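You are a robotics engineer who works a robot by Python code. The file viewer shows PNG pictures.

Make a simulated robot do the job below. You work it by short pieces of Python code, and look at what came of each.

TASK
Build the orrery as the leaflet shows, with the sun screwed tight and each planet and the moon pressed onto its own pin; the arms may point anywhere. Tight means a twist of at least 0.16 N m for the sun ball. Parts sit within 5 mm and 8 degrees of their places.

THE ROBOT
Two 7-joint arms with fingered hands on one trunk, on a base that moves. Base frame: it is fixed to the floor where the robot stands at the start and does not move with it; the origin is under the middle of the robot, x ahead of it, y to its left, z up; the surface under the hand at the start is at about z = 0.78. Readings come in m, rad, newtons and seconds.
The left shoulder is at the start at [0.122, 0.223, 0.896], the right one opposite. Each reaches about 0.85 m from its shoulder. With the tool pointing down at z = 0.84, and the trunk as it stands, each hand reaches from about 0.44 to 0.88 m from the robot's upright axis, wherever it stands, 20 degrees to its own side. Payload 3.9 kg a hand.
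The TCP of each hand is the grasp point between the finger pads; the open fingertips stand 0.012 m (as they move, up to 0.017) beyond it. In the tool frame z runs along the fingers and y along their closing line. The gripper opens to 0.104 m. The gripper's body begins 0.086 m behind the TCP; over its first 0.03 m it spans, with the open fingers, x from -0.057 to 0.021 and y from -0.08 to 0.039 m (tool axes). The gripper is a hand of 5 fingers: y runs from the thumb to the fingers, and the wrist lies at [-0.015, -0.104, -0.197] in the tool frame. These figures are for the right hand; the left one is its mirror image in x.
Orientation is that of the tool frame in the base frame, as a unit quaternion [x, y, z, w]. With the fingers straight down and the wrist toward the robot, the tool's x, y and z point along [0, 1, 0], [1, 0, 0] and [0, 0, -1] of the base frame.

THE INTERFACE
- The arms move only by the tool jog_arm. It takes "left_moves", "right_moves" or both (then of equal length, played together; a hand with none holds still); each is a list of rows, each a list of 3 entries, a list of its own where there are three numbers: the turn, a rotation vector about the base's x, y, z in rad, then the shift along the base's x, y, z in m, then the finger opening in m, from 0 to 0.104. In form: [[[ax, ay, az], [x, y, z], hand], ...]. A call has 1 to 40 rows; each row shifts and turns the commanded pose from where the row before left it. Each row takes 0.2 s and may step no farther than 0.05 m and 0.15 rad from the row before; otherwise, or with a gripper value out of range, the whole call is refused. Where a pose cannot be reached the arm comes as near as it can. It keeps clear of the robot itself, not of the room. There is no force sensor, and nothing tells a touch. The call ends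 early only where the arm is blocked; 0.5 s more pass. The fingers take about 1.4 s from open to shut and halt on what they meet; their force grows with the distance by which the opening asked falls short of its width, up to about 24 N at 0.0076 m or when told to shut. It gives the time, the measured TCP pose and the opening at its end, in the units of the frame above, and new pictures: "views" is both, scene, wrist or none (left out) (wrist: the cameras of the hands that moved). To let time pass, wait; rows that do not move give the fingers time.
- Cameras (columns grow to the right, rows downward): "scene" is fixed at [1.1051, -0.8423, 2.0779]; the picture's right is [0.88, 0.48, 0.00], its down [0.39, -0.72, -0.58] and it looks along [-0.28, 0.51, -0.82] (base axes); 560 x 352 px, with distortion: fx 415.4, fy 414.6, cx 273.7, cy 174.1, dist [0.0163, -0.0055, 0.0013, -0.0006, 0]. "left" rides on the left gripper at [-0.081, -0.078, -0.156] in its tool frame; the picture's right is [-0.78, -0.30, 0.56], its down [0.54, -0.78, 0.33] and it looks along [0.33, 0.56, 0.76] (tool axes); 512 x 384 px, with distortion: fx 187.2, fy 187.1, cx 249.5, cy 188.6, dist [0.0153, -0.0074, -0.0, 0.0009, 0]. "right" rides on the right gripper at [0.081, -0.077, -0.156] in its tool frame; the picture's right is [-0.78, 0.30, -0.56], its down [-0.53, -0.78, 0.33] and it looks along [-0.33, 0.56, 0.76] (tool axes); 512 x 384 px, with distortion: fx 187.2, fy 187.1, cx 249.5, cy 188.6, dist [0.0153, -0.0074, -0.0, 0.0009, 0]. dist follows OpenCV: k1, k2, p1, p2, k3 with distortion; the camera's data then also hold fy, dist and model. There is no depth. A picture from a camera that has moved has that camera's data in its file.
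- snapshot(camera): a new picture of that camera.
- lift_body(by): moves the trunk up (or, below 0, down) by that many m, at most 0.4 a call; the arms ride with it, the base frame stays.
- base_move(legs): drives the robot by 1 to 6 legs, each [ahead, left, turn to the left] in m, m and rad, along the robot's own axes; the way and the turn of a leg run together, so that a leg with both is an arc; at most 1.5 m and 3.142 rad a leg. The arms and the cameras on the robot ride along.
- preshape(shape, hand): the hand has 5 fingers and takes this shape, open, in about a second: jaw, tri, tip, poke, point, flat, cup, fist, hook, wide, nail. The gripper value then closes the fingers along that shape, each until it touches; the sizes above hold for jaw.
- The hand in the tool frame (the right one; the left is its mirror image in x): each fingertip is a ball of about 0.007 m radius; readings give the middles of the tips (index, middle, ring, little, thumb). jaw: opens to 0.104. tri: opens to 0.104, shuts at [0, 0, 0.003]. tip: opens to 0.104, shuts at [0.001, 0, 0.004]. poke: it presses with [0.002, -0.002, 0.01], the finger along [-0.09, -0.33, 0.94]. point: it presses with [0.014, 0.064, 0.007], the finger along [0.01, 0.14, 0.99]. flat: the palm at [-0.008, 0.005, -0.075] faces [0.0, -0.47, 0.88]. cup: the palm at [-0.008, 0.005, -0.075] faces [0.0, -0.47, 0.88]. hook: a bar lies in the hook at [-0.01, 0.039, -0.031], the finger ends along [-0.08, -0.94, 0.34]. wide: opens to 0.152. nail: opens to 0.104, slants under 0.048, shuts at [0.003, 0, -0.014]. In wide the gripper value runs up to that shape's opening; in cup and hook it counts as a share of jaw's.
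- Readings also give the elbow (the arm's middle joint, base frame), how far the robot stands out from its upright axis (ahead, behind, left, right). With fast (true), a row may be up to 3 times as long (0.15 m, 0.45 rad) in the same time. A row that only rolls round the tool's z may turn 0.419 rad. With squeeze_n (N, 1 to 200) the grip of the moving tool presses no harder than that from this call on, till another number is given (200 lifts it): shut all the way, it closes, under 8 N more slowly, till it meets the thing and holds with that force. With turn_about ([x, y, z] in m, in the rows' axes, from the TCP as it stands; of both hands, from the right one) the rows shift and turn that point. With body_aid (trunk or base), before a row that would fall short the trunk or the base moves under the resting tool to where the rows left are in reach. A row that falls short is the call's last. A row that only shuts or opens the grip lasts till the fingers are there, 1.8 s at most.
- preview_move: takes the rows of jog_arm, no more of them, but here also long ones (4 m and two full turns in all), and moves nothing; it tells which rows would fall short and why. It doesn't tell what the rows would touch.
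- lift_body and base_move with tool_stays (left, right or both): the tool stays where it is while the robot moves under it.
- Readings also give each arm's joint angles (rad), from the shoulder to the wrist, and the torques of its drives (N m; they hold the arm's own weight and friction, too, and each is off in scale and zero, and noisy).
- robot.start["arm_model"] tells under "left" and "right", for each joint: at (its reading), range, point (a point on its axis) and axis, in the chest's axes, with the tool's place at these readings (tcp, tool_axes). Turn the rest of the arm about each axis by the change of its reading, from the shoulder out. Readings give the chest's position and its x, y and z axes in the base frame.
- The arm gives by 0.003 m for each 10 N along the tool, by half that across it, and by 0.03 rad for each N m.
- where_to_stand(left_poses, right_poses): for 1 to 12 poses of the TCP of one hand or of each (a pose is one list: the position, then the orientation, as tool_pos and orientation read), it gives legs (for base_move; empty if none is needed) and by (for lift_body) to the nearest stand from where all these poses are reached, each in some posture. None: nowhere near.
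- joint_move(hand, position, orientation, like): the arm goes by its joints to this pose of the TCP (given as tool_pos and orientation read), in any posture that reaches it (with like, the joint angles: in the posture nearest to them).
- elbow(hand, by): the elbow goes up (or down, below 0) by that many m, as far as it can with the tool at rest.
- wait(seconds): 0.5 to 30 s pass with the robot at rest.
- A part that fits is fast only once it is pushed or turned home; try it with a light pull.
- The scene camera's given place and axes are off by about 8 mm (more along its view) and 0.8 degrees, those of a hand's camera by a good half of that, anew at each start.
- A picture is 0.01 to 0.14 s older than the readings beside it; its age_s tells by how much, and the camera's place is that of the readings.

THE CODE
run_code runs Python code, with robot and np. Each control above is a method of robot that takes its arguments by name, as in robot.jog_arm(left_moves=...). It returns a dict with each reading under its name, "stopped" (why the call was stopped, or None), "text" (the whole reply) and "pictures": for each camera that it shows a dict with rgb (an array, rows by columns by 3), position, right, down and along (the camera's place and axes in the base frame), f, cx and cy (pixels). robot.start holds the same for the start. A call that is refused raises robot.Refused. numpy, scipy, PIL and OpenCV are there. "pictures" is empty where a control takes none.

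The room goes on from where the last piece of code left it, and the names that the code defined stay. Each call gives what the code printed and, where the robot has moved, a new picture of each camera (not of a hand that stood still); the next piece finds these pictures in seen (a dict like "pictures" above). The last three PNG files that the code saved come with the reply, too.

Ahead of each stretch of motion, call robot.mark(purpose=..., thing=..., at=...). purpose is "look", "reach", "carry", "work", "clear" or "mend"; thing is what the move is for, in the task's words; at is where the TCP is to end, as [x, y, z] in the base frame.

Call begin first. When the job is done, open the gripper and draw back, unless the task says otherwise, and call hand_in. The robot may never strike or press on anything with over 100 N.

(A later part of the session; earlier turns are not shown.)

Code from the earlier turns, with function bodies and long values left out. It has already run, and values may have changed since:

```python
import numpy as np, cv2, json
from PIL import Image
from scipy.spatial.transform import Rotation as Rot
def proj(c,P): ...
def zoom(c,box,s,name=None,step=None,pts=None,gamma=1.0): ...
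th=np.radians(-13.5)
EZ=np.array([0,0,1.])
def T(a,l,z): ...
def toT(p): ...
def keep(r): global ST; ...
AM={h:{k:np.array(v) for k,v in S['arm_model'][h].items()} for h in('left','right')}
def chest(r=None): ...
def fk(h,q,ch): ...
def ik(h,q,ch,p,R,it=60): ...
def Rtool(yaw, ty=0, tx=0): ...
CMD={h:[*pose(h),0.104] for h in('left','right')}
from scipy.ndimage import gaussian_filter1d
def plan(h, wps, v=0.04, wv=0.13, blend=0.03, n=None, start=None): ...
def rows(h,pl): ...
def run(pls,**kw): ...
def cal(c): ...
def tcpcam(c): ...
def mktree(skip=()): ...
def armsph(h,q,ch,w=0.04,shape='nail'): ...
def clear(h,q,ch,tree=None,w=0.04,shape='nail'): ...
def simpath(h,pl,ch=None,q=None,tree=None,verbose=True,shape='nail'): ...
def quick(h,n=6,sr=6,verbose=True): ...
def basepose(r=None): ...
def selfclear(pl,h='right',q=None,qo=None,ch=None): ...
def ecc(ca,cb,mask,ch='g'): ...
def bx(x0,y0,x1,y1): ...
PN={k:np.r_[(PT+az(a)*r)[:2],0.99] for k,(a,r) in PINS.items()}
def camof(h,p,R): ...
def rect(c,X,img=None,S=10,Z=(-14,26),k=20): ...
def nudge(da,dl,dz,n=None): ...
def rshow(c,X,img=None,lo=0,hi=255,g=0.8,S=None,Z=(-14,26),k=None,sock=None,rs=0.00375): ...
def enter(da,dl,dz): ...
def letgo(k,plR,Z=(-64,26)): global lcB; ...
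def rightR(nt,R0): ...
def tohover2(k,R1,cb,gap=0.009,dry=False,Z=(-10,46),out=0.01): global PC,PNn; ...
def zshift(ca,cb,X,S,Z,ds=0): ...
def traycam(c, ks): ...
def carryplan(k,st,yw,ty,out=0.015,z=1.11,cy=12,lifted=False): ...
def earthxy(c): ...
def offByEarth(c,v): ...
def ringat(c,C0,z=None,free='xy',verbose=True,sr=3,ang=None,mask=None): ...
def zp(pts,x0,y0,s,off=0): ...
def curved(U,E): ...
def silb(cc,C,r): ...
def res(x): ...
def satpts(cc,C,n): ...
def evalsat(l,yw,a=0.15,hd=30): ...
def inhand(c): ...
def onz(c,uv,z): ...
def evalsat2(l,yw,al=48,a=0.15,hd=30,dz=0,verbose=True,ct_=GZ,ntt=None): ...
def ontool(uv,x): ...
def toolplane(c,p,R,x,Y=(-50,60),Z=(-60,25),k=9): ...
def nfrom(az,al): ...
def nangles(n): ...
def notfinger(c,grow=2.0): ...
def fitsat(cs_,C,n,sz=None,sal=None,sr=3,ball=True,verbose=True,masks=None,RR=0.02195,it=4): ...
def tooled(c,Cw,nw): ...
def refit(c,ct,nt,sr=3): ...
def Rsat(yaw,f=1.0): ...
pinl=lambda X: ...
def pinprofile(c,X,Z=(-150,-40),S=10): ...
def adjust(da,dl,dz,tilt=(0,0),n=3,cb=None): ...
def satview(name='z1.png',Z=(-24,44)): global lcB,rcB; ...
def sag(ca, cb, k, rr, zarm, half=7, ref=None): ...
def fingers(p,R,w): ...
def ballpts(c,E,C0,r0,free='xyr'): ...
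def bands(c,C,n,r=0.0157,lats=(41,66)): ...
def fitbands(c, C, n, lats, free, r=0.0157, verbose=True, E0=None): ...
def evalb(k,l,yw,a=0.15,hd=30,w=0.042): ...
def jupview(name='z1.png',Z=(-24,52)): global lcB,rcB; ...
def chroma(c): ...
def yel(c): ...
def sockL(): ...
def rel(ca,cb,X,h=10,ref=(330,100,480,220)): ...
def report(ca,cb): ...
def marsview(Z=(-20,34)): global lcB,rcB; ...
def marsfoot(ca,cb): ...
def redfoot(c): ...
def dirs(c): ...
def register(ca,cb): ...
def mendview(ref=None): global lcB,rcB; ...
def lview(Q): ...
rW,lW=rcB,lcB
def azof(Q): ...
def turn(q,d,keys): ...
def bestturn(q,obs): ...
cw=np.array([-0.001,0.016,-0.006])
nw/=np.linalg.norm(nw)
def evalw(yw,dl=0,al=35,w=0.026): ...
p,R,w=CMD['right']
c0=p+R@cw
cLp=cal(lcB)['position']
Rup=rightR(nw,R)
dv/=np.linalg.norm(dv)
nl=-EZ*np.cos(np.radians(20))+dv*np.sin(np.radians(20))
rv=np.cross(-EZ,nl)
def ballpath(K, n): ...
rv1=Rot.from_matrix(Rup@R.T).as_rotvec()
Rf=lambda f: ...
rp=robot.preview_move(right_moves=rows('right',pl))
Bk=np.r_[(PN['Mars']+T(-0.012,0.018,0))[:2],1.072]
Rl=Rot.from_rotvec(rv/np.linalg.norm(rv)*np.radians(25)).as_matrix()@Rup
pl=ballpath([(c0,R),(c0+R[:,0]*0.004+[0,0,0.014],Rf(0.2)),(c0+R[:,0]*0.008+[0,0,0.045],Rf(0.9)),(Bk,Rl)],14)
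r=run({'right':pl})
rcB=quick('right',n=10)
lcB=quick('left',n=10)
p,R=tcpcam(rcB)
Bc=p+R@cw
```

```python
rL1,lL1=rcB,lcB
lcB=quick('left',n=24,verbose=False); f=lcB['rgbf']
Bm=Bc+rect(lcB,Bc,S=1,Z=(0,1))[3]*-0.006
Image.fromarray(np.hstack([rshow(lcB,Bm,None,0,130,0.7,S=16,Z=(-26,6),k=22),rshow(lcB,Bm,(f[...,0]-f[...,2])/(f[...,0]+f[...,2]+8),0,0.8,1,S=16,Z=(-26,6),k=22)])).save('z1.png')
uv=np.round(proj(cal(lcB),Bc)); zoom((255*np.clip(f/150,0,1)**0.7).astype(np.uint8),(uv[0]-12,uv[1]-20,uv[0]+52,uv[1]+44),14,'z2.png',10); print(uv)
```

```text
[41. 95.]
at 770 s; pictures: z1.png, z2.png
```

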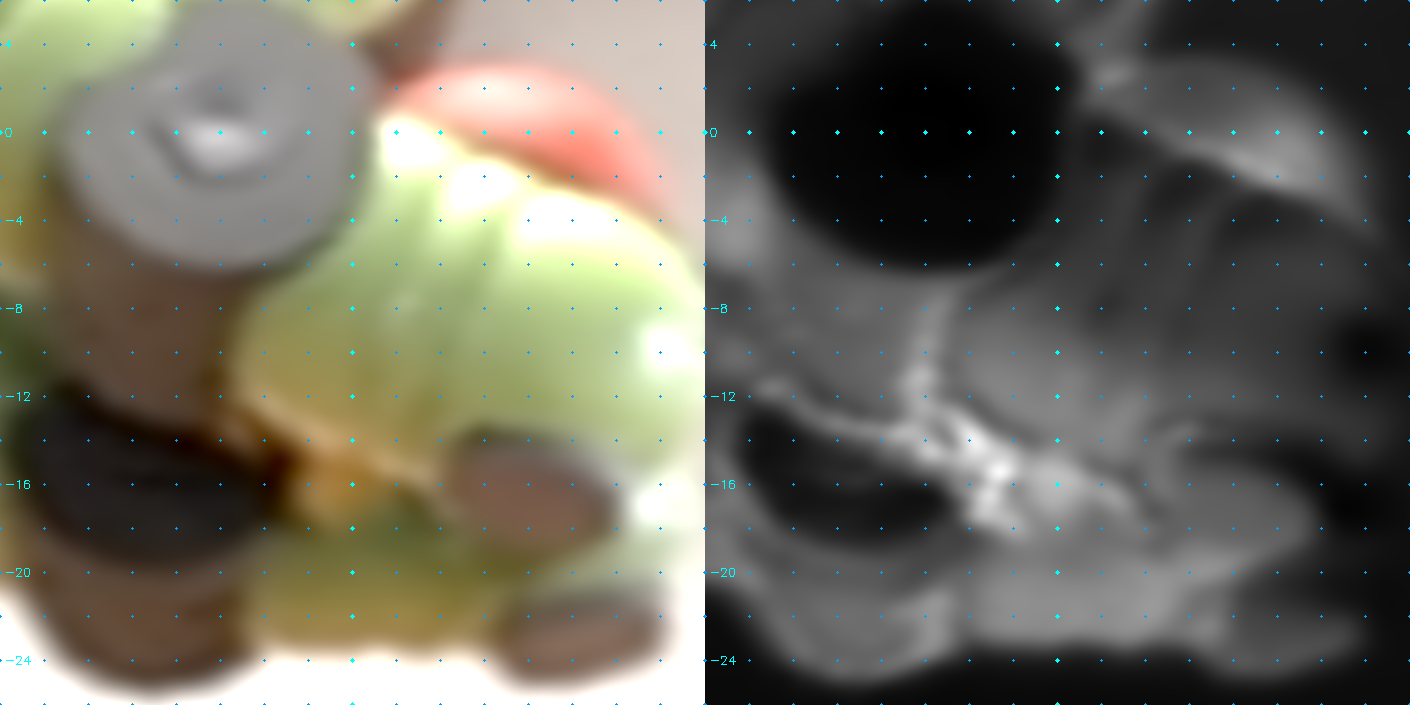

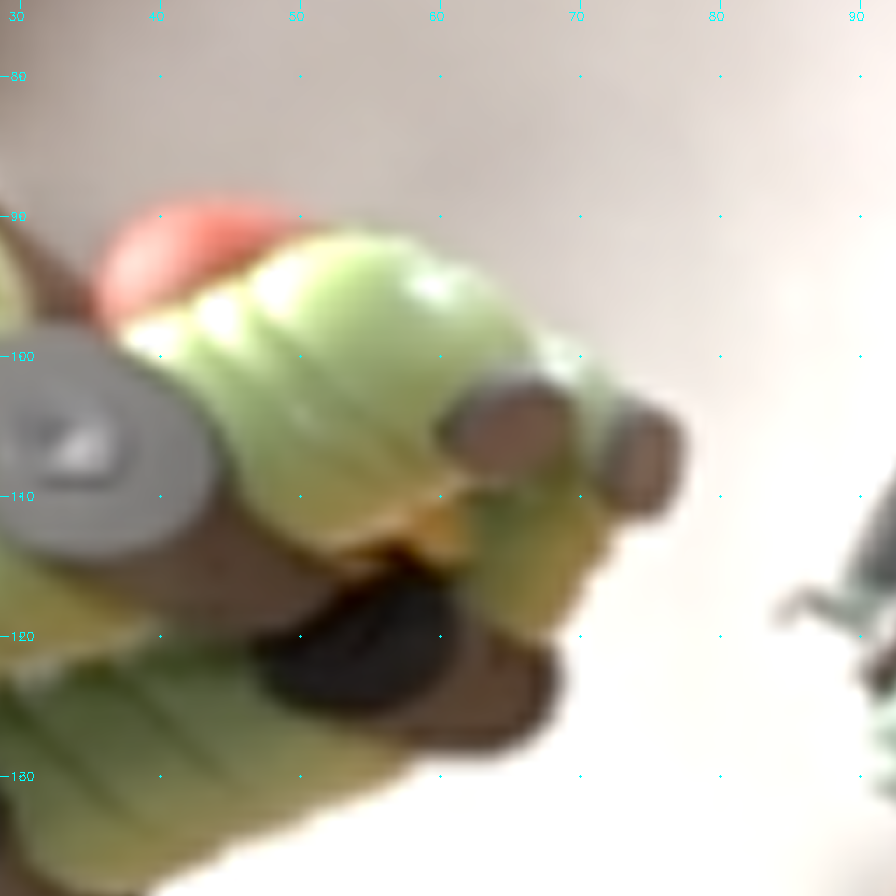

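```python
p,R=tcpcam(rcB); cL=cal(lcB); _,_,_,eB,dB=rect(lcB,Bm,S=1,Z=(0,1))
def lray(s,z): v=Bm+eB*s*0.001+EZ*z*0.001-cL['position']; return v/np.linalg.norm(v)
def at_x(s,z,x): d=lray(s,z)@R; o=(cL['position']-p)@R; return o+d*(x-o[0])/d[0]
bL=at_x(6.7,-4.6,-0.0005); mL=at_x(-3.3,-14.6,0.0); print('ball',np.round(1000*bL,1),'mouth',np.round(1000*mL,1),'len',np.linalg.norm(mL-bL)*1000,'alpha',np.degrees(np.arctan2(*(mL-bL)[1:])))
print('index DIP',np.round(1000*at_x(-6.2,0,0.0165),1),'index tip',np.round(1000*at_x(9,-10.3,0.0087),1))
for dl in (0,):
    for yw_ in (140,160,180,200,215,230,245): evalw(yw_,dl,al=72)
```

```text
ball [-0.5 18.4 -1.3] mouth [ 0.  32.7  2.3] len 14.717570365979142 alpha 76.02909621859139
index DIP [16.5 30.5 -5.6] index tip [ 8.7 22.6  8.2]
dl 0 yaw 140 ik 0.0000 lim 0.16 j2 path 0.02 {'tips': 46, 'curl': 8, 'body': 24} self 36 L 161 17 R 176 47 [ 1.64 -0.24 -1.84  0.82  1.33 -1.79 -0.88]
dl 0 yaw 160 ik 0.0000 lim 0.31 j2 path 0.07 {'tips': 46, 'curl': 27, 'body': 50} self 30 L 161 17 R 196 47 [ 1.69 -0.09 -1.86  1.19  1.27 -1.68 -0.98]
dl 0 yaw 180 ik 0.0000 lim 0.45 j2 path 0.18 {'tips': 45, 'curl': 45} self 34 L 161 17 R 216 47 [ 1.72  0.05 -1.86  1.47  1.17 -1.55 -1.14]
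dl 0 yaw 200 ik 0.0000 lim 0.60 j2 path 0.20 {'tips': 46} self 52 L 161 17 R 236 47 [ 1.72  0.2  -1.84  1.68  1.05 -1.4  -1.37]
dl 0 yaw 215 ik 0.0000 lim 0.72 j2 path 0.22 {'tips': 48} self 69 L 161 17 R 251 47 [ 1.69  0.32 -1.81  1.79  1.   -1.27 -1.6 ]
dl 0 yaw 230 ik 0.0000 lim 0.67 j4 path 0.23 {'tips': 46, 'body': 57} self 82 L 161 17 R 266 47 [ 1.65  0.44 -1.76  1.84  0.99 -1.14 -1.9 ]
dl 0 yaw 245 ik 0.0000 lim 0.67 j4 path 0.24 {'tips': 40, 'body': 42} self 96 L 161 17 R 281 47 [ 1.58  0.54 -1.68  1.84  1.08 -1.02 -2.29]
at 770 s; pictures: none, as the robot has not moved
```

```python
cw=np.array([-0.0014,0.0162,-0.0058]); nw=np.array([0.06,0.968,0.242]); nw/=np.linalg.norm(nw)
def Rya(yaw,al): return rightR(np.array([0,np.sin(np.radians(al)),np.cos(np.radians(al))]),Rtool(yaw))
YW=222; RW=rightR(nw,Rtool(YW)); p,R,w=CMD['right']; c0=p+R@cw; XM=PN['Mars']
hov=XM+[0,0,0.0149+0.014]
K=[(c0,R),(T(0.60,0.69,1.078),Rya(115,42)),(T(0.605,0.67,1.08),Rya(165,56)),(T(0.607,0.685,1.06),Rya(205,70)),(hov+[0,0,0.015],RW),(hov,RW)]
def ballpath(K,n=None,v=0.025,wv=0.11,blend=0.02):
    pl=plan('right',[(c,R_,None) for c,R_ in K[1:]],start=(K[0][0],K[0][1],w),v=v,wv=wv,blend=blend,n=n); return [(c-R_@cw,R_,w_) for c,R_,w_ in pl]
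pl=ballpath(K); print(len(pl))
ext=pl+[(hov-[0,0,0.05]-RW@cw,RW,w)]
simpath('right',ext,tree=mktree(('pinMars',)),shape='tri'); simpath('right',pl[:-3],shape='tri'); selfclear(ext); rp=robot.preview_move(right_moves=rows('right',ext)); print(rp['text'].split('\n')[0])
for q_ in pl[::3]: print(np.round(-EZ@q_[1],2),end=' ')
print('max step',max(Rot.from_matrix(b[1]@a[1].T).magnitude() for a,b in zip(pl[:-1],pl[1:])))
q=np.array(ST['right_joint angles'])
for i,(pp,RR,w_) in enumerate(pl):
    q,e=ik('right',q,chest(),pp,RR,20)
    if i%4==0: print(np.round(q,2))
```

```text
28
sim right 29 err 0.0000 lim 0.20(j6) tips:46 curl:64 thenar:62 body:55 roll:71 cam:64 [ 1.59  0.43 -1.82  1.86  0.81 -1.1  -1.68] [0.592 0.314 1.199]
sim right 25 err 0.0000 lim 0.20(j6) tips:45 curl:69 [ 1.75  0.37 -1.72  1.84  1.07 -1.33 -1.63] [0.585 0.332 1.252]
self (0.073, 'body', 'tips', array([0.62, 0.7 , 0.98]))
every row is in reach
[-0.4   0.51  0.76] [-0.24  0.56  0.79] [-0.07  0.63  0.77] [0.02 0.7  0.71] [0.03 0.76 0.64] [0.01 0.82 0.57] [0.02 0.87 0.49] [0.01 0.92 0.39] [0.03 0.95 0.3 ] [0.06 0.97 0.24] max step 0.10940963020027578
[ 1.66 -0.03 -1.35  0.49  1.83 -1.79 -0.23]
[ 1.71 -0.02 -1.44  0.67  1.71 -1.81 -0.44]
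[ 1.75  0.03 -1.52  0.96  1.6  -1.79 -0.61]
[ 1.77  0.07 -1.56  1.14  1.54 -1.78 -0.91]
[ 1.8   0.14 -1.6   1.37  1.45 -1.74 -1.18]
[ 1.8   0.23 -1.66  1.63  1.28 -1.58 -1.4 ]
[ 1.75  0.37 -1.72  1.84  1.07 -1.33 -1.63]
at 770 s; pictures: scene
```

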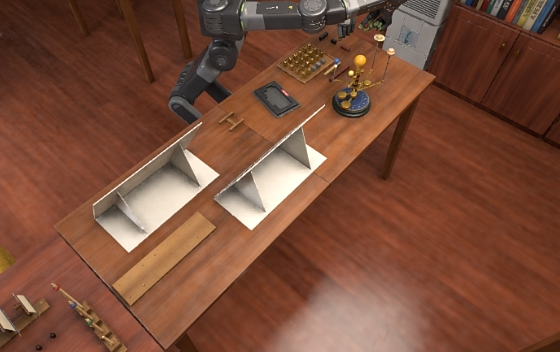

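```python
robot.mark(purpose='mend',thing='Mars',at=[float(x) for x in pl[-1][0]])
r=run({'right':pl}); assert not r['stopped']; print('tq',ST['right_joint torques'])
def palmview(Z=(-24,50),name='z1.png'):
    global rcB,lcB
    rcB=quick('right',n=10); lcB=quick('left',n=10,verbose=False); X=PN['Mars']; p,R=tcpcam(rcB)
    print('tips',np.round(1000*rcB['tips'][[0,1,4]],1).tolist(),'ball-pin',np.round(1000*toT(p+R@cw-X),1),'n',np.round(np.degrees(toT(R@nw)[:2]),1))
    o,s,z,e,d=pinprofile(rcB,X,Z=(-100,-10),S=10); out=[]
    for z0 in (-95,-70,-45):
        m=(z>=z0)&(z<z0+25); pr=o[m].mean(0).sum(1); g=np.gradient(gaussian_filter1d(pr,1)); ii=np.abs(s)<8; out.append(round(float(s[ii][g[ii].argmin()]+s[ii][g[ii].argmax()])/2,2))
    print('R pin lateral',out,'eR',np.round(toT(e),2),'eL',np.round(toT(rect(lcB,X,S=1,Z=(0,1))[3]),2),'elR %.0f'%np.degrees(np.arcsin((cal(rcB)['position']-X)[2]/np.linalg.norm(cal(rcB)['position']-X))))
    Image.fromarray(np.hstack([rshow(lcB,X,None,0,200,0.7,S=24,Z=Z,k=12),rshow(rcB,X,None,0,230,0.7,S=24,Z=Z,k=12)])).save(name)
palmview()
Image.fromarray(np.hstack([zoom(c,(235,185,285,235),10,None,10,gamma=0.55) for c in (rW,rL1,rcB)])).save('z2.png')
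```

```text
right T [0.6199 0.7068 1.0279] err mm [1.6 2.2 1. ] rot [ 0.001 -0.002 -0.004] w 0.0253 J [1.709, 0.436, -1.777, 1.887, 0.944, -1.147, -1.716] elb [0.593 0.314 1.235]
["right joints allow a turn about the tool's z of: [2.967, -2.443]"]
t 775.8 chest [0.2206, 0.3928, 1.2022]
tq [20.19, 0.79, 9.21, -0.14, -0.4, 0.08, 0.12]
loc 71 med 0.15 [-0.4 -0.4 -0.1  0.4 -1.1 -0.5]
tips [[8.9, 19.7, 4.7], [-7.9, 20.0, 3.9], [0.5, -21.1, 2.9]] ball-pin [ 1.   0.  29.5] n [0.1 0.1]
R pin lateral [-0.2, -0.3, 6.4] eR [ 0.99 -0.15  0.  ] eL [-0.32 -0.95  0.  ] elR 45
at 776 s; pictures: scene, right, z1.png, z2.png
```

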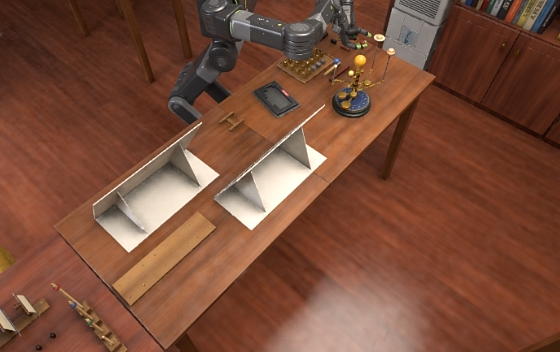

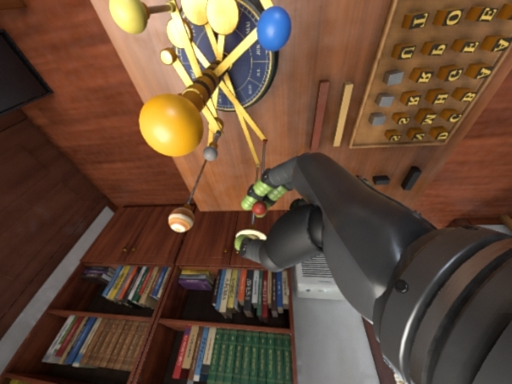

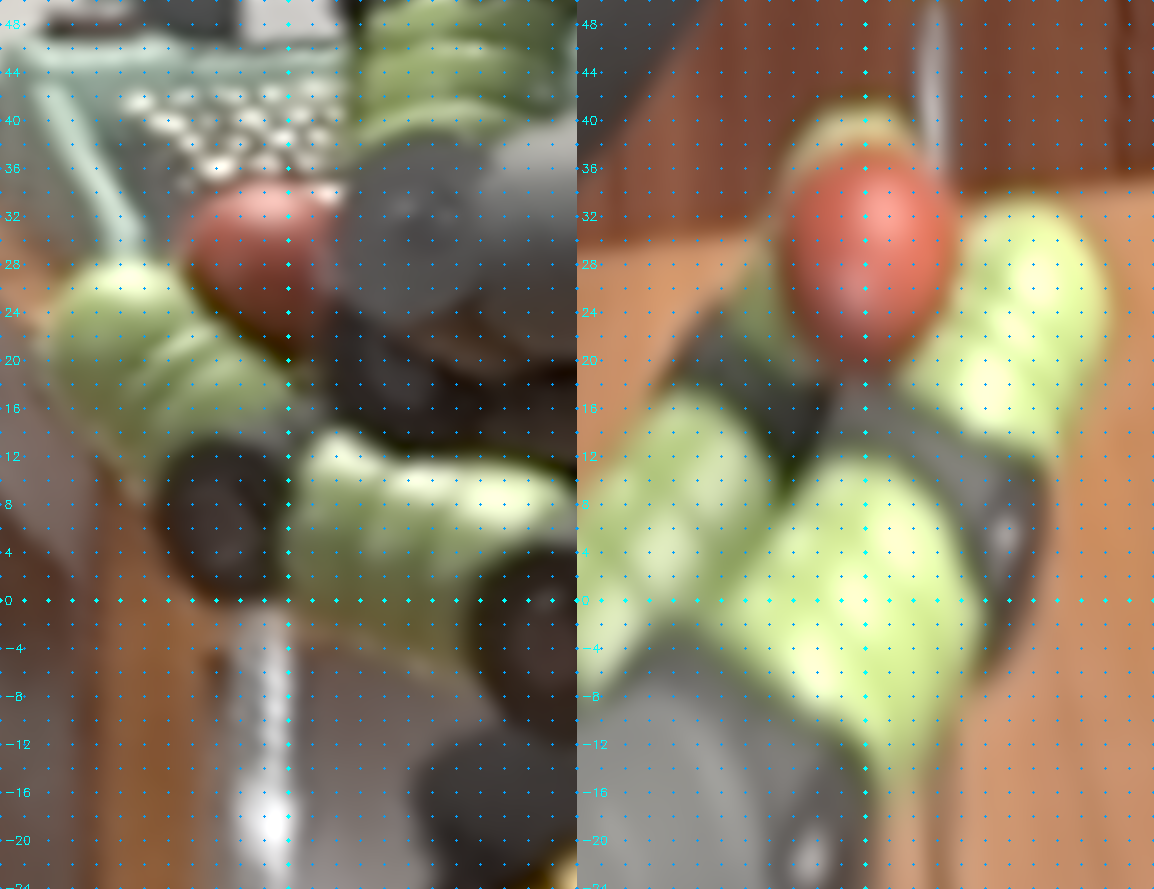

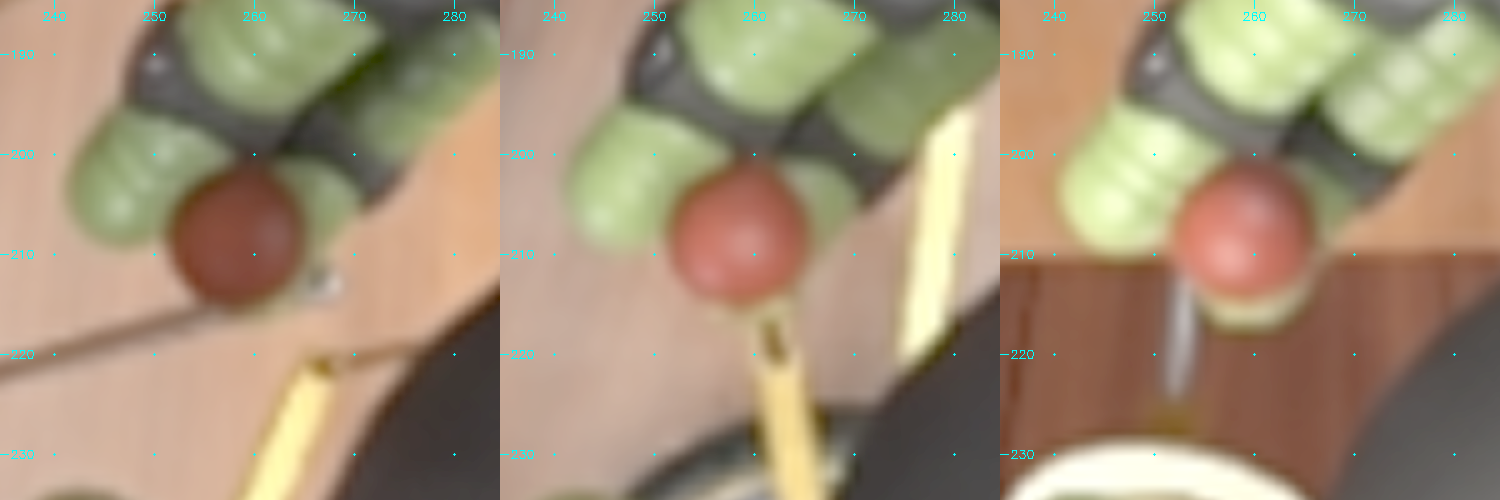

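```python
rP1,lP1=rcB,lcB
nudge(-0.5,0.9,-8.0,4); palmview(Z=(-30,40))
Image.fromarray(cv2.resize(rshow(rcB,PN['Mars'],None,0,230,0.7,S=20,Z=(-125,40),k=6),(720,900))).save('z2.png')
```

```text
right T [0.6198 0.7084 1.0199] err mm [2.  2.9 1. ] rot [ 0.001 -0.    -0.006] w 0.0253 J [1.693, 0.431, -1.784, 1.883, 0.927, -1.143, -1.705] elb [0.594 0.314 1.227]
["right joints allow a turn about the tool's z of: [2.967, -2.443]"]
t 776.9 chest [0.2205, 0.3928, 1.2022]
tq [19.74, 0.59, 9.0, -0.12, -0.37, 0.14, 0.06]
loc 64 med 0.12 [ 0.6 -1.2 -1.3 -3.4 -1.9 -4.5]
tips [[8.9, 19.7, 4.7], [-7.9, 20.0, 3.9], [0.5, -21.1, 2.9]] ball-pin [-1.   1.  21.9] n [0.3 0.1]
R pin lateral [-0.2, -0.3, 5.3] eR [ 0.99 -0.17  0.  ] eL [-0.32 -0.95  0.  ] elR 43
at 777 s; pictures: scene, right, z1.png, z2.png
```

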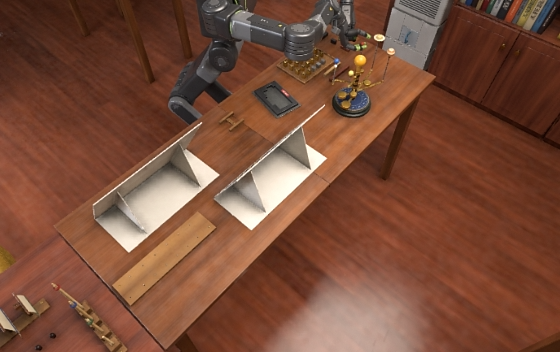

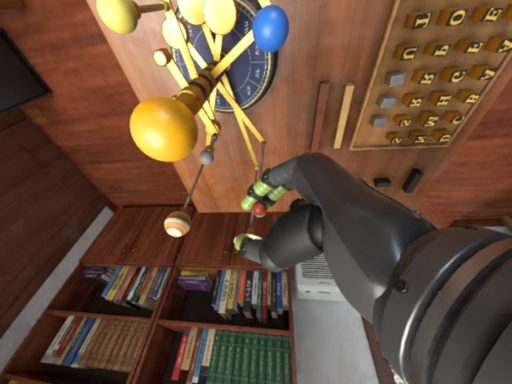

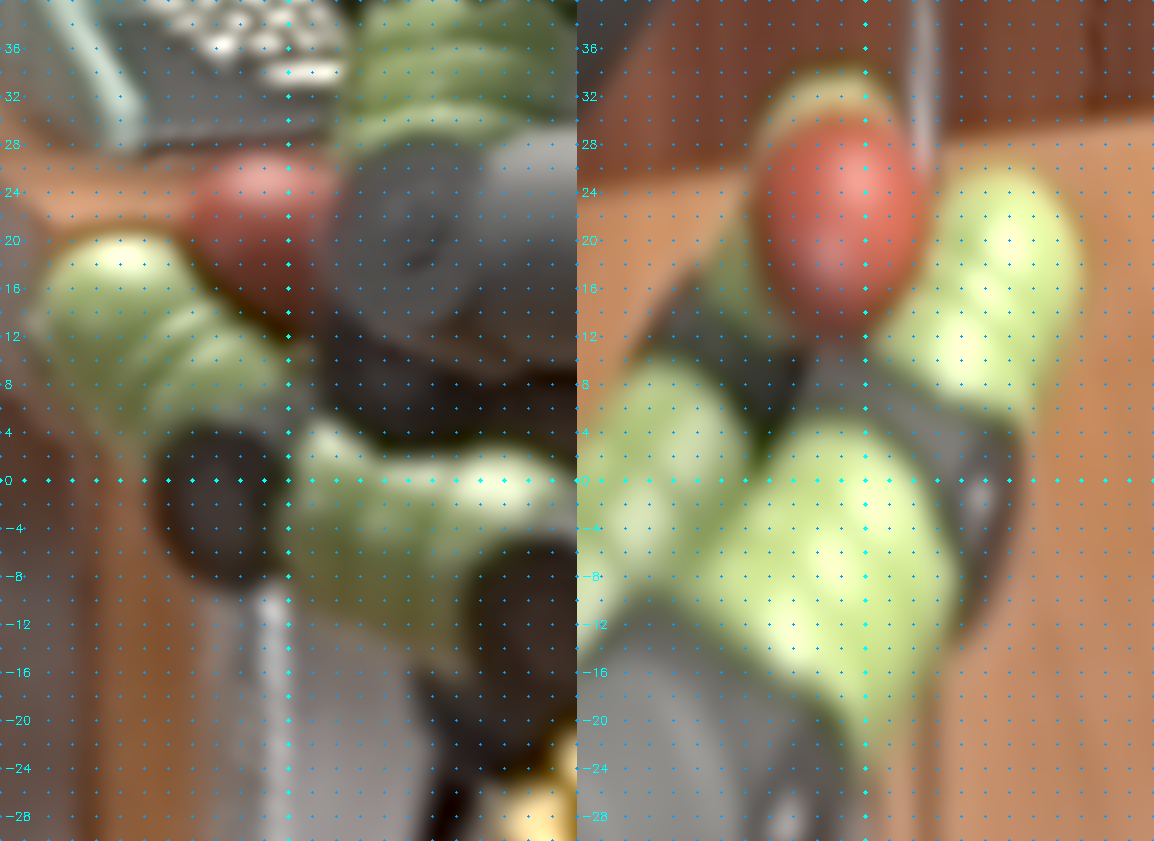

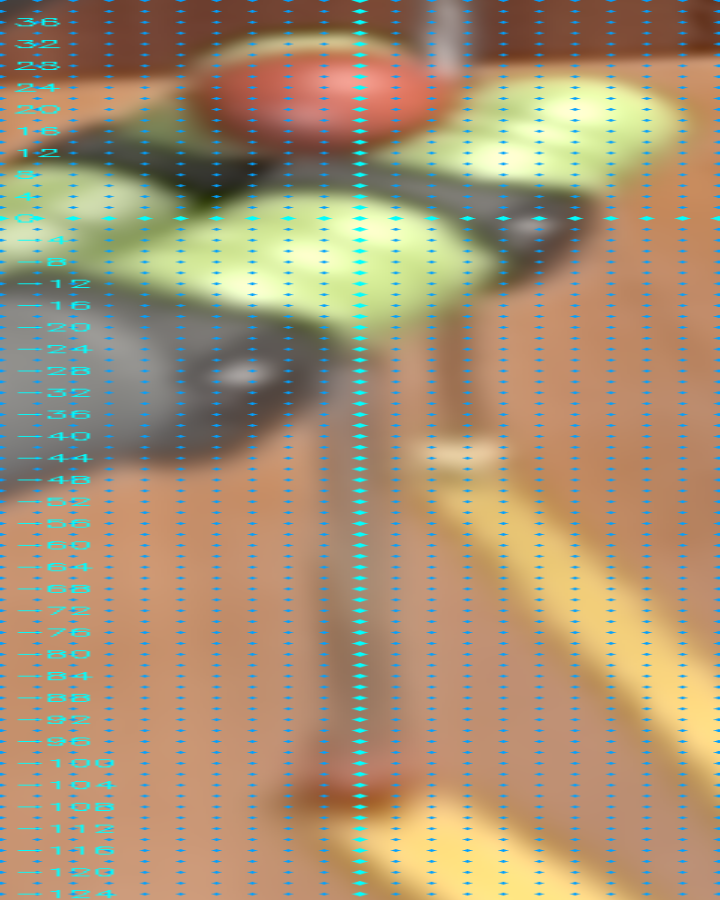

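```python
def shaftfit(c,usedv):
    c2=dict(c); 
    if not usedv: c2.pop('dv',None)
    X=PN['Mars']; o,s,z,e,d=rect(c2,X,None,10,(-104,-34),k=5); out=[]
    img=o[...,0]-0.35*o[...,2]
    for z0 in range(-104,-34,10):
        pr=img[(z>=z0)&(z<z0+10)].mean(0); m=np.abs(s+0.3)<4.2; bg=np.interp(s,[-5,3.8],[pr[np.abs(s+5)<0.5].mean(),pr[np.abs(s-3.8)<0.4].mean()]); w_=np.clip(bg-pr,0,None)**2*m; out.append((z0+5,(w_*s).sum()/w_.sum()))
    out=np.array(out); ob,sb,zb,_,_=rect(c2,X,None,14,(8,44),k=5); red=(ob[...,0]-ob[...,1])/(ob[...,0]+ob[...,1]+1); mk=(red>0.27)&(ob[...,0]>70); n_,lab,stt,cen=cv2.connectedComponentsWithStats(cv2.erode(mk.astype(np.uint8),np.ones((7,7),np.uint8)))
    i=1+np.argmin([np.hypot(cen[j][0]-70,(cen[j][1]-100)*0.5) for j in range(1,n_)]); bs=sb[0]+cen[i][0]/5
    print('dv',usedv,'shaft',np.round(out[:,1],1),'mean %.2f'%out[:,1].mean(),'ball %.2f'%bs,'offset %.2f'%(bs-out[:,1].mean()))
for c in (rP1,rcB):
    for u_ in (True,False): shaftfit(c,u_)
print('left shift of the hand',zshift(lP1,{**lcB},PN['Mars'],1,(0,1)) if False else '')
def lball(c,z0):
    o,s,z,e,d=rect(c,PN['Mars'],None,24,(z0-30,z0+14),k=5); return o
A=lball(lP1,27).astype(np.float32)[40:170,10:125]; B=lball(lcB,19).astype(np.float32)
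rr=cv2.matchTemplate(B,A,cv2.TM_CCOEFF_NORMED); j=np.unravel_index(rr.argmax(),rr.shape); print('hand moved in left view: lateral %.2f z %.2f'%((j[1]-10)/5,-8-(j[0]-40)/5),rr.max())
for c in (lP1,lcB):
    o,s,z,e,d=rect(c,PN['Mars'],None,10,(-28,-14),k=5); pr=o[...,2].mean(0); print('pin highlight',s[pr.argmax()])
Image.fromarray(np.hstack([zoom(c,(238,130,288,222),9,None,10,gamma=0.8) for c in (rP1,rcB)])).save('z1.png')
```

```text
dv True shaft [-0.9 -0.2 -0.1 -0.1 -0.3 -0.3 -0. ] mean -0.26 ball 2.89 offset 3.14
dv False shaft [-1.6 -0.9 -0.8 -0.7 -0.9 -0.9 -0.8] mean -0.94 ball 2.43 offset 3.38
dv True shaft [-1.  -0.1 -0.4 -0.6 -0.3 -0.3  0.1] mean -0.38 ball -2.00 offset -1.61
dv False shaft [-1.3 -0.3 -0.4 -0.6 -0.4 -0.2  0.2] mean -0.44 ball -1.63 offset -1.19
left shift of the hand 
hand moved in left view: lateral -0.40 z -8.20 0.8926853
pin highlight -1.0
pin highlight -0.8
at 777 s; pictures: z1.png
```

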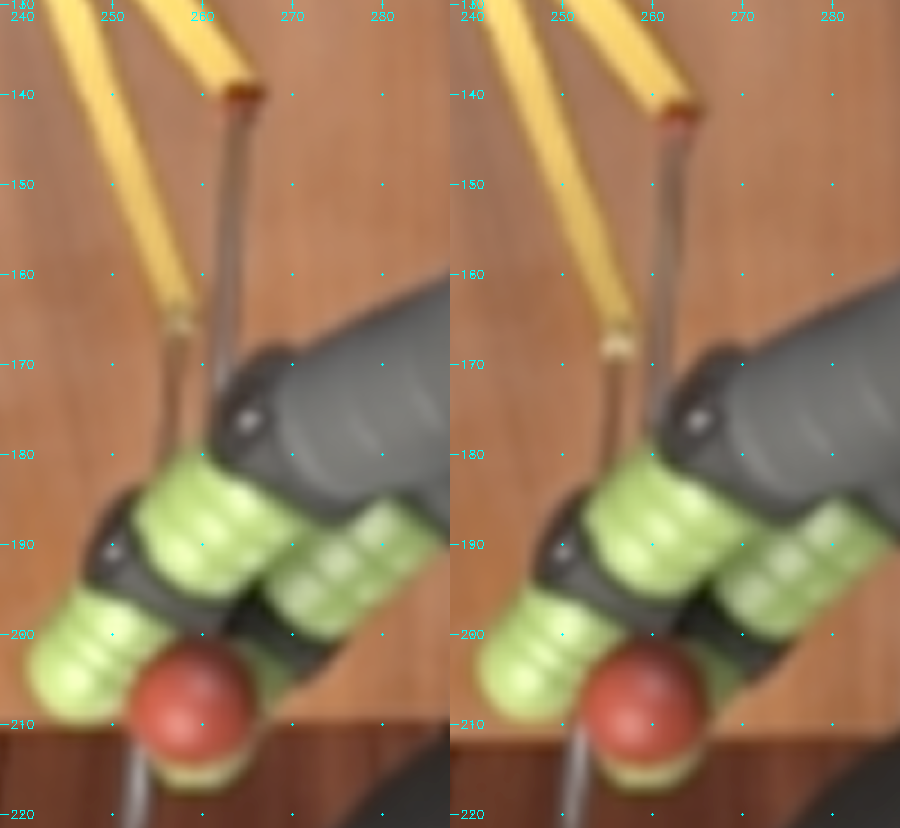

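```python
rP2,lP2=rcB,lcB
enter(0.8,0.0,5.2); palmview(Z=(-30,40))
def slip(ca,cb): return np.round(ecc(ca,cb,bx(253,203,265,215))[0][:2],2)
print('ball slip px',slip(rP2,rcB),'sag',sag(lP2,lcB,'Mars',0.075,0.872,half=5)); shaftfit(rcB,False)
Image.fromarray(np.hstack([zoom(c,(238,130,288,222),9,None,10,gamma=0.8) for c in (rP2,rcB)]+[zoom(c,(180,100,230,192),9,None,10,gamma=0.8) for c in (lP2,lcB)])).save('z2.png')
```

```text
right T [0.6198 0.7071 1.0149] err mm [1.2 1.7 1.2] rot [ 0.001 -0.002 -0.004] w 0.0253 J [1.682, 0.431, -1.791, 1.878, 0.915, -1.134, -1.705] elb [0.593 0.312 1.225]
["right joints allow a turn about the tool's z of: [3.142, -2.443]"]
t 778.0 chest [0.2204, 0.3928, 1.2022]
tq [19.51, 1.02, 8.79, -0.67, -0.33, 0.18, 0.06]
loc 67 med 0.13 [ 1.  -1.7 -1.7 -2.3 -1.4 -5.3]
tips [[8.9, 19.7, 4.7], [-8.9, 19.8, 3.8], [0.5, -21.1, 2.9]] ball-pin [ 0.9  0.7 16.9] n [0.4 0.2]
R pin lateral [0.5, 0.5, 6.3] eR [ 0.99 -0.15  0.  ] eL [-0.32 -0.95  0.  ] elR 42
ball slip px [ 1.71 -1.23] sag (-0.96, array([ 0., -0.]))
dv False shaft [-0.4  0.8  0.7  0.7  0.8  1.  -0.9] mean 0.37 ball -1.01 offset -1.38
at 778 s; pictures: scene, right, z1.png, z2.png
```

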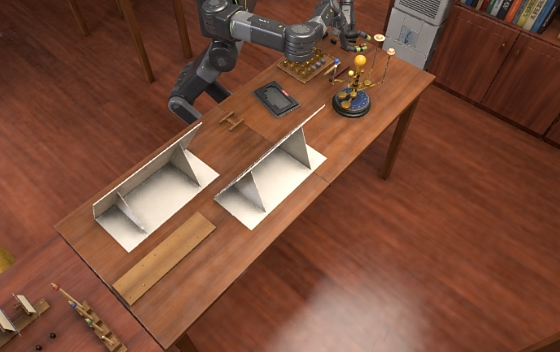

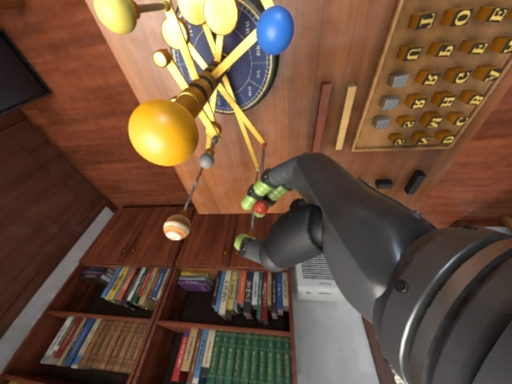

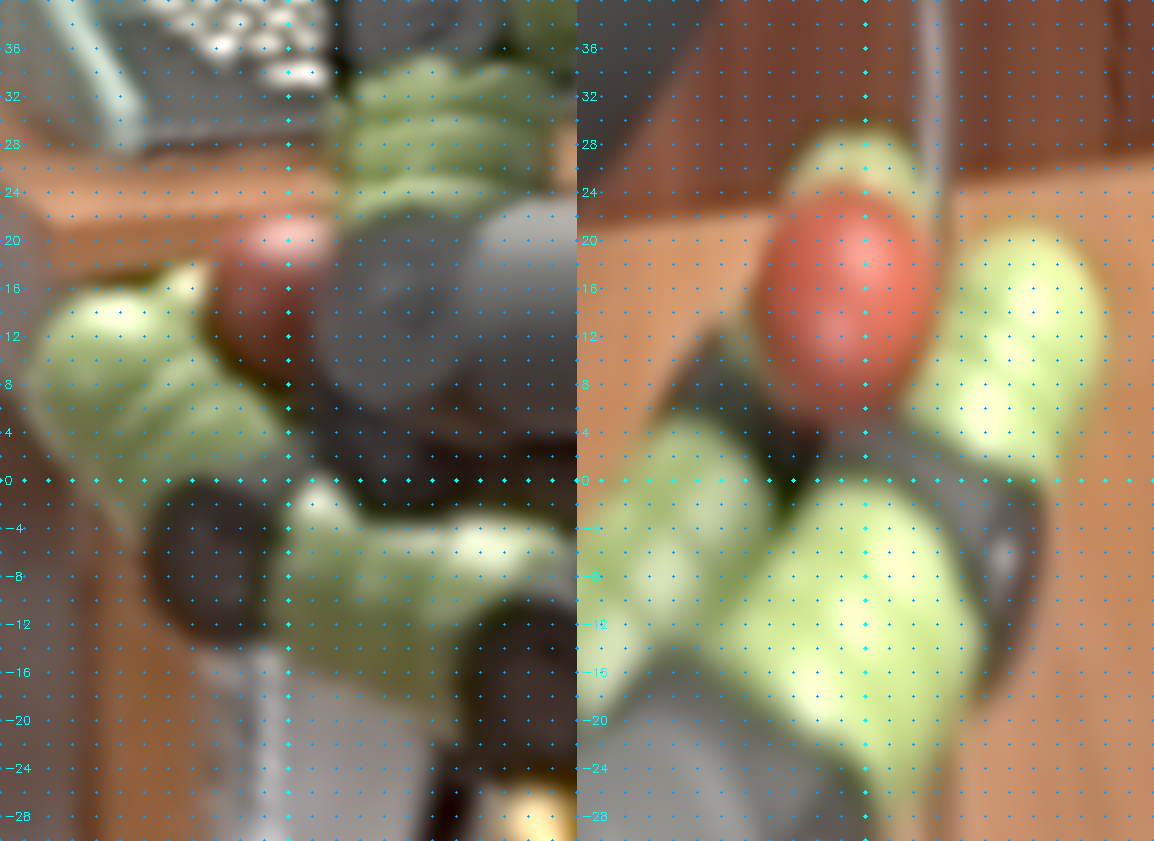

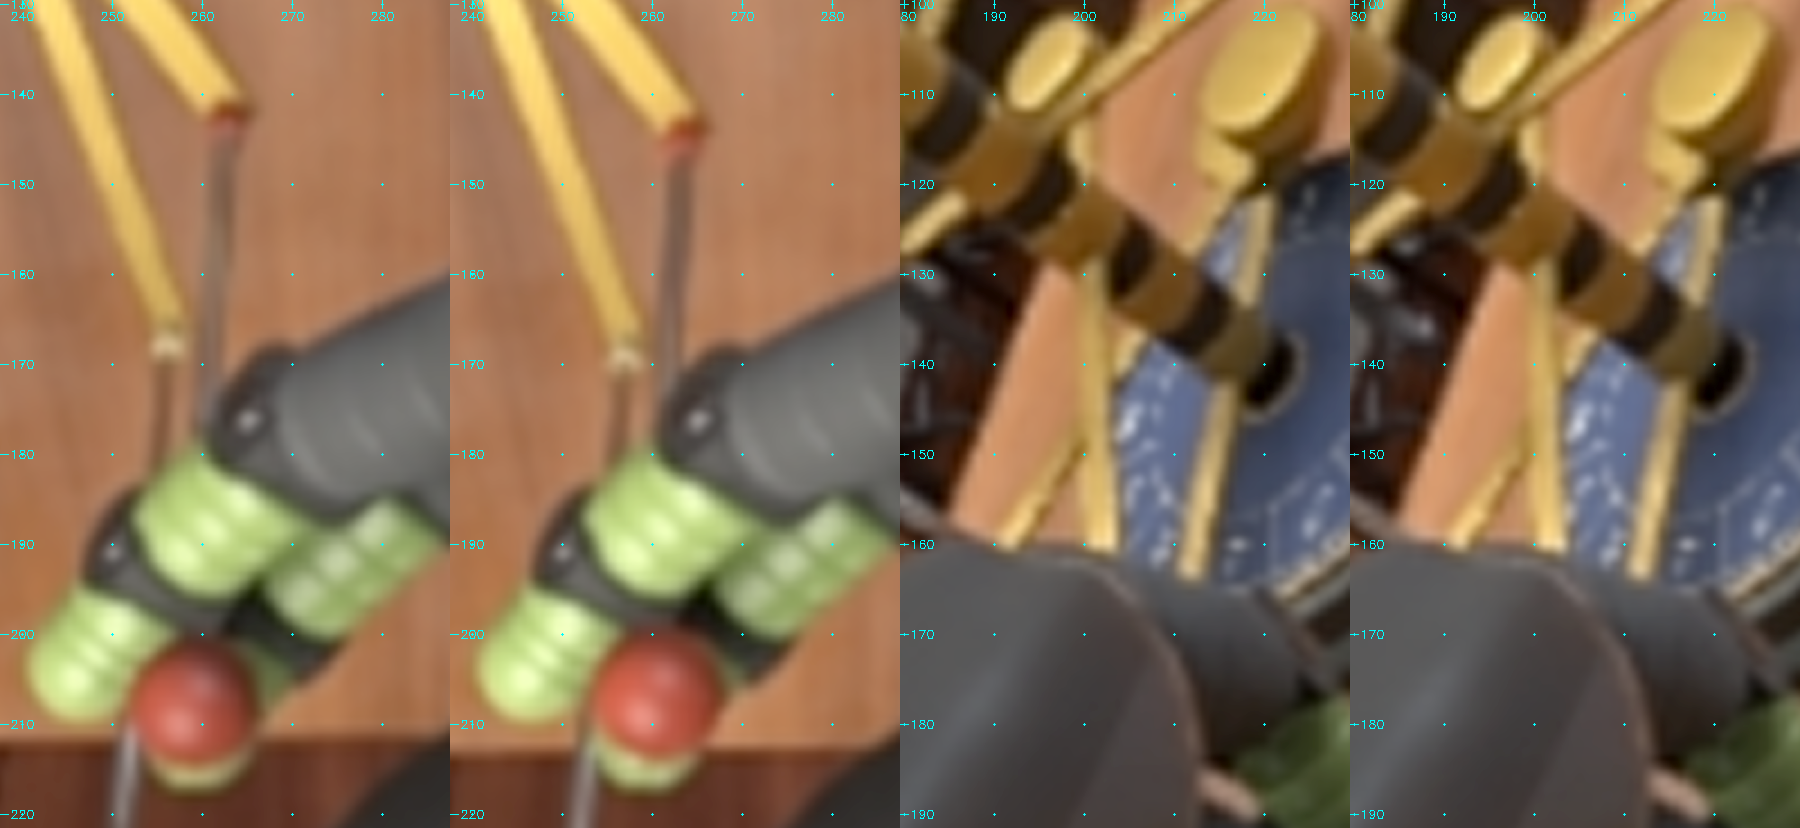

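```python
rP3,lP3=rcB,lcB
p,R,w=CMD['right']
r=run({'right':[(p+T(0.95*s,1.05*s,-z)*0.001,R,w) for s,z in ((0.7,0.2),(1,1.0),(1,2.0))]}); print('tq',ST['right_joint torques'])
palmview(Z=(-30,40))
print('ball slip px',slip(rP2,rcB),'sag',sag(lP2,lcB,'Mars',0.075,0.872,half=5)); shaftfit(rcB,False)
Image.fromarray(np.hstack([zoom(c,(238,130,288,222),9,None,10,gamma=0.8) for c in (rP2,rP3,rcB)])).save('z2.png')
```

```text
right T [0.6206 0.708  1.0111] err mm [ 1.   1.5 -0.6] rot [ 0.002 -0.003 -0.005] w 0.0271 J [1.667, 0.428, -1.803, 1.869, 0.895, -1.122, -1.695] elb [0.593 0.315 1.227]
["right joints allow a turn about the tool's z of: [3.142, -2.443]"]
t 779.1 chest [0.2209, 0.394, 1.2071]
tq [21.07, 0.76, 9.34, 0.1, -0.29, 0.05, 0.01]
loc 72 med 0.12 [ 0.5 -1.6 -1.5 -1.6 -1.6 -4. ]
tips [[8.9, 19.7, 4.7], [-9.4, 19.9, 2.8], [0.5, -21.1, 2.9]] ball-pin [ 1.5  1.1 13.7] n [0.3 0.1]
R pin lateral [0.6, 2.5, 3.3] eR [ 0.99 -0.15  0.  ] eL [-0.32 -0.95  0.  ] elR 42
ball slip px [-0.9  2.1] sag (-1.45, array([0., 0.]))
dv False shaft [ 0.3  0.5  0.5  0.4  0.5  1.  -0.8] mean 0.33 ball 1.00 offset 0.66
at 780 s; pictures: scene, z1.png, z2.png
```

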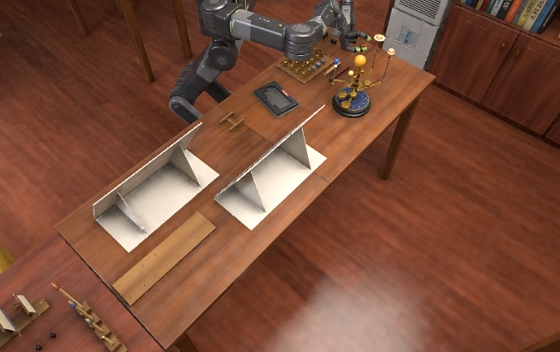

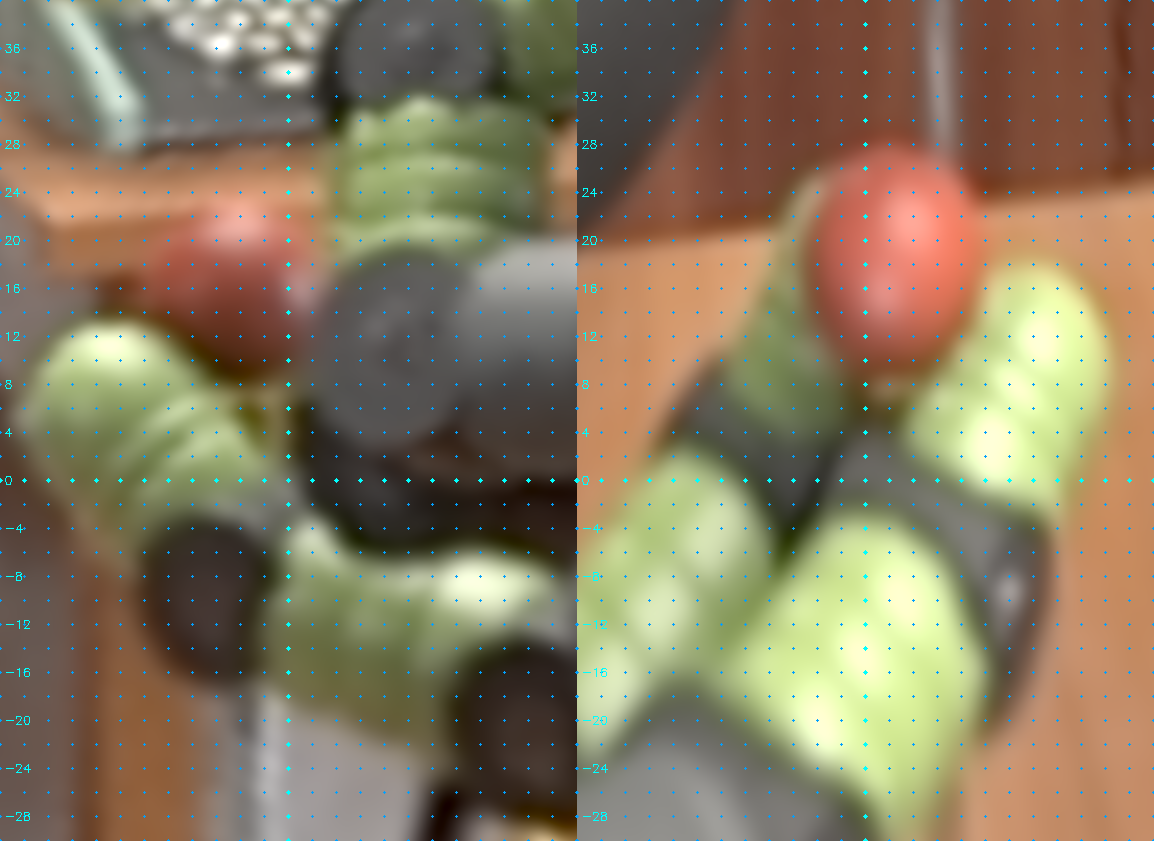

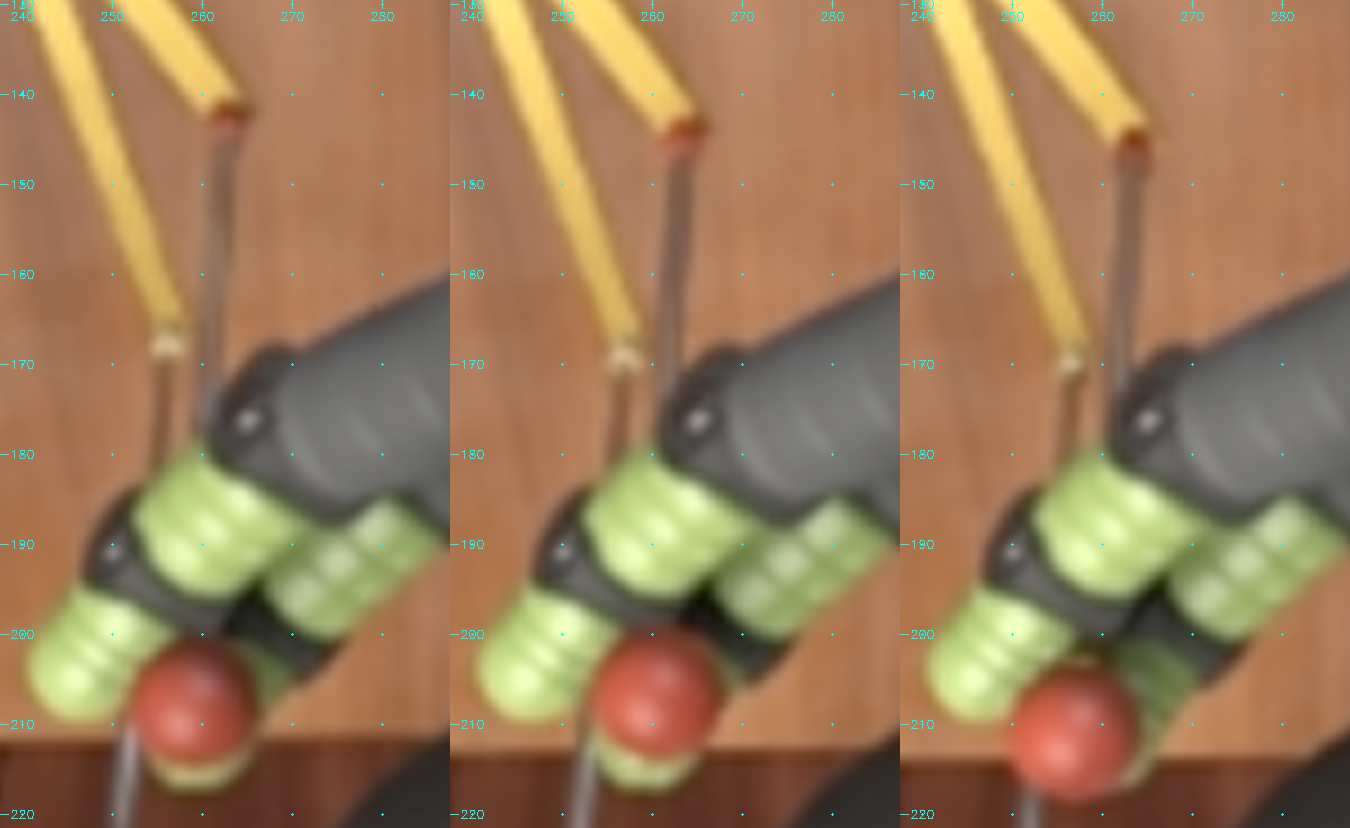

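```python
rcB=quick('right',n=16,verbose=False); lcB=quick('left',n=24,verbose=False); X=PN['Mars']; print(ST['clock']); rP4,lP4=rcB,lcB
f=lcB['rgbf']; g=rcB['rgbf']
Image.fromarray(np.hstack([rshow(lcB,X,None,0,150,0.7,S=16,Z=(-10,26),k=22),rshow(lcB,X,(f[...,0]-f[...,2])/(f[...,0]+f[...,2]+8),0,0.8,1,S=16,Z=(-10,26),k=22)])).save('z1.png')
Image.fromarray(np.hstack([rshow(rcB,X,None,0,170,0.6,S=14,Z=(-8,30),k=22),rshow(rcB,X,(g[...,0]-g[...,2])/(g[...,0]+g[...,2]+8),0,0.8,1,S=14,Z=(-8,30),k=22)])).save('z2.png')
```

```text
779.1
at 780 s; pictures: z1.png, z2.png
```

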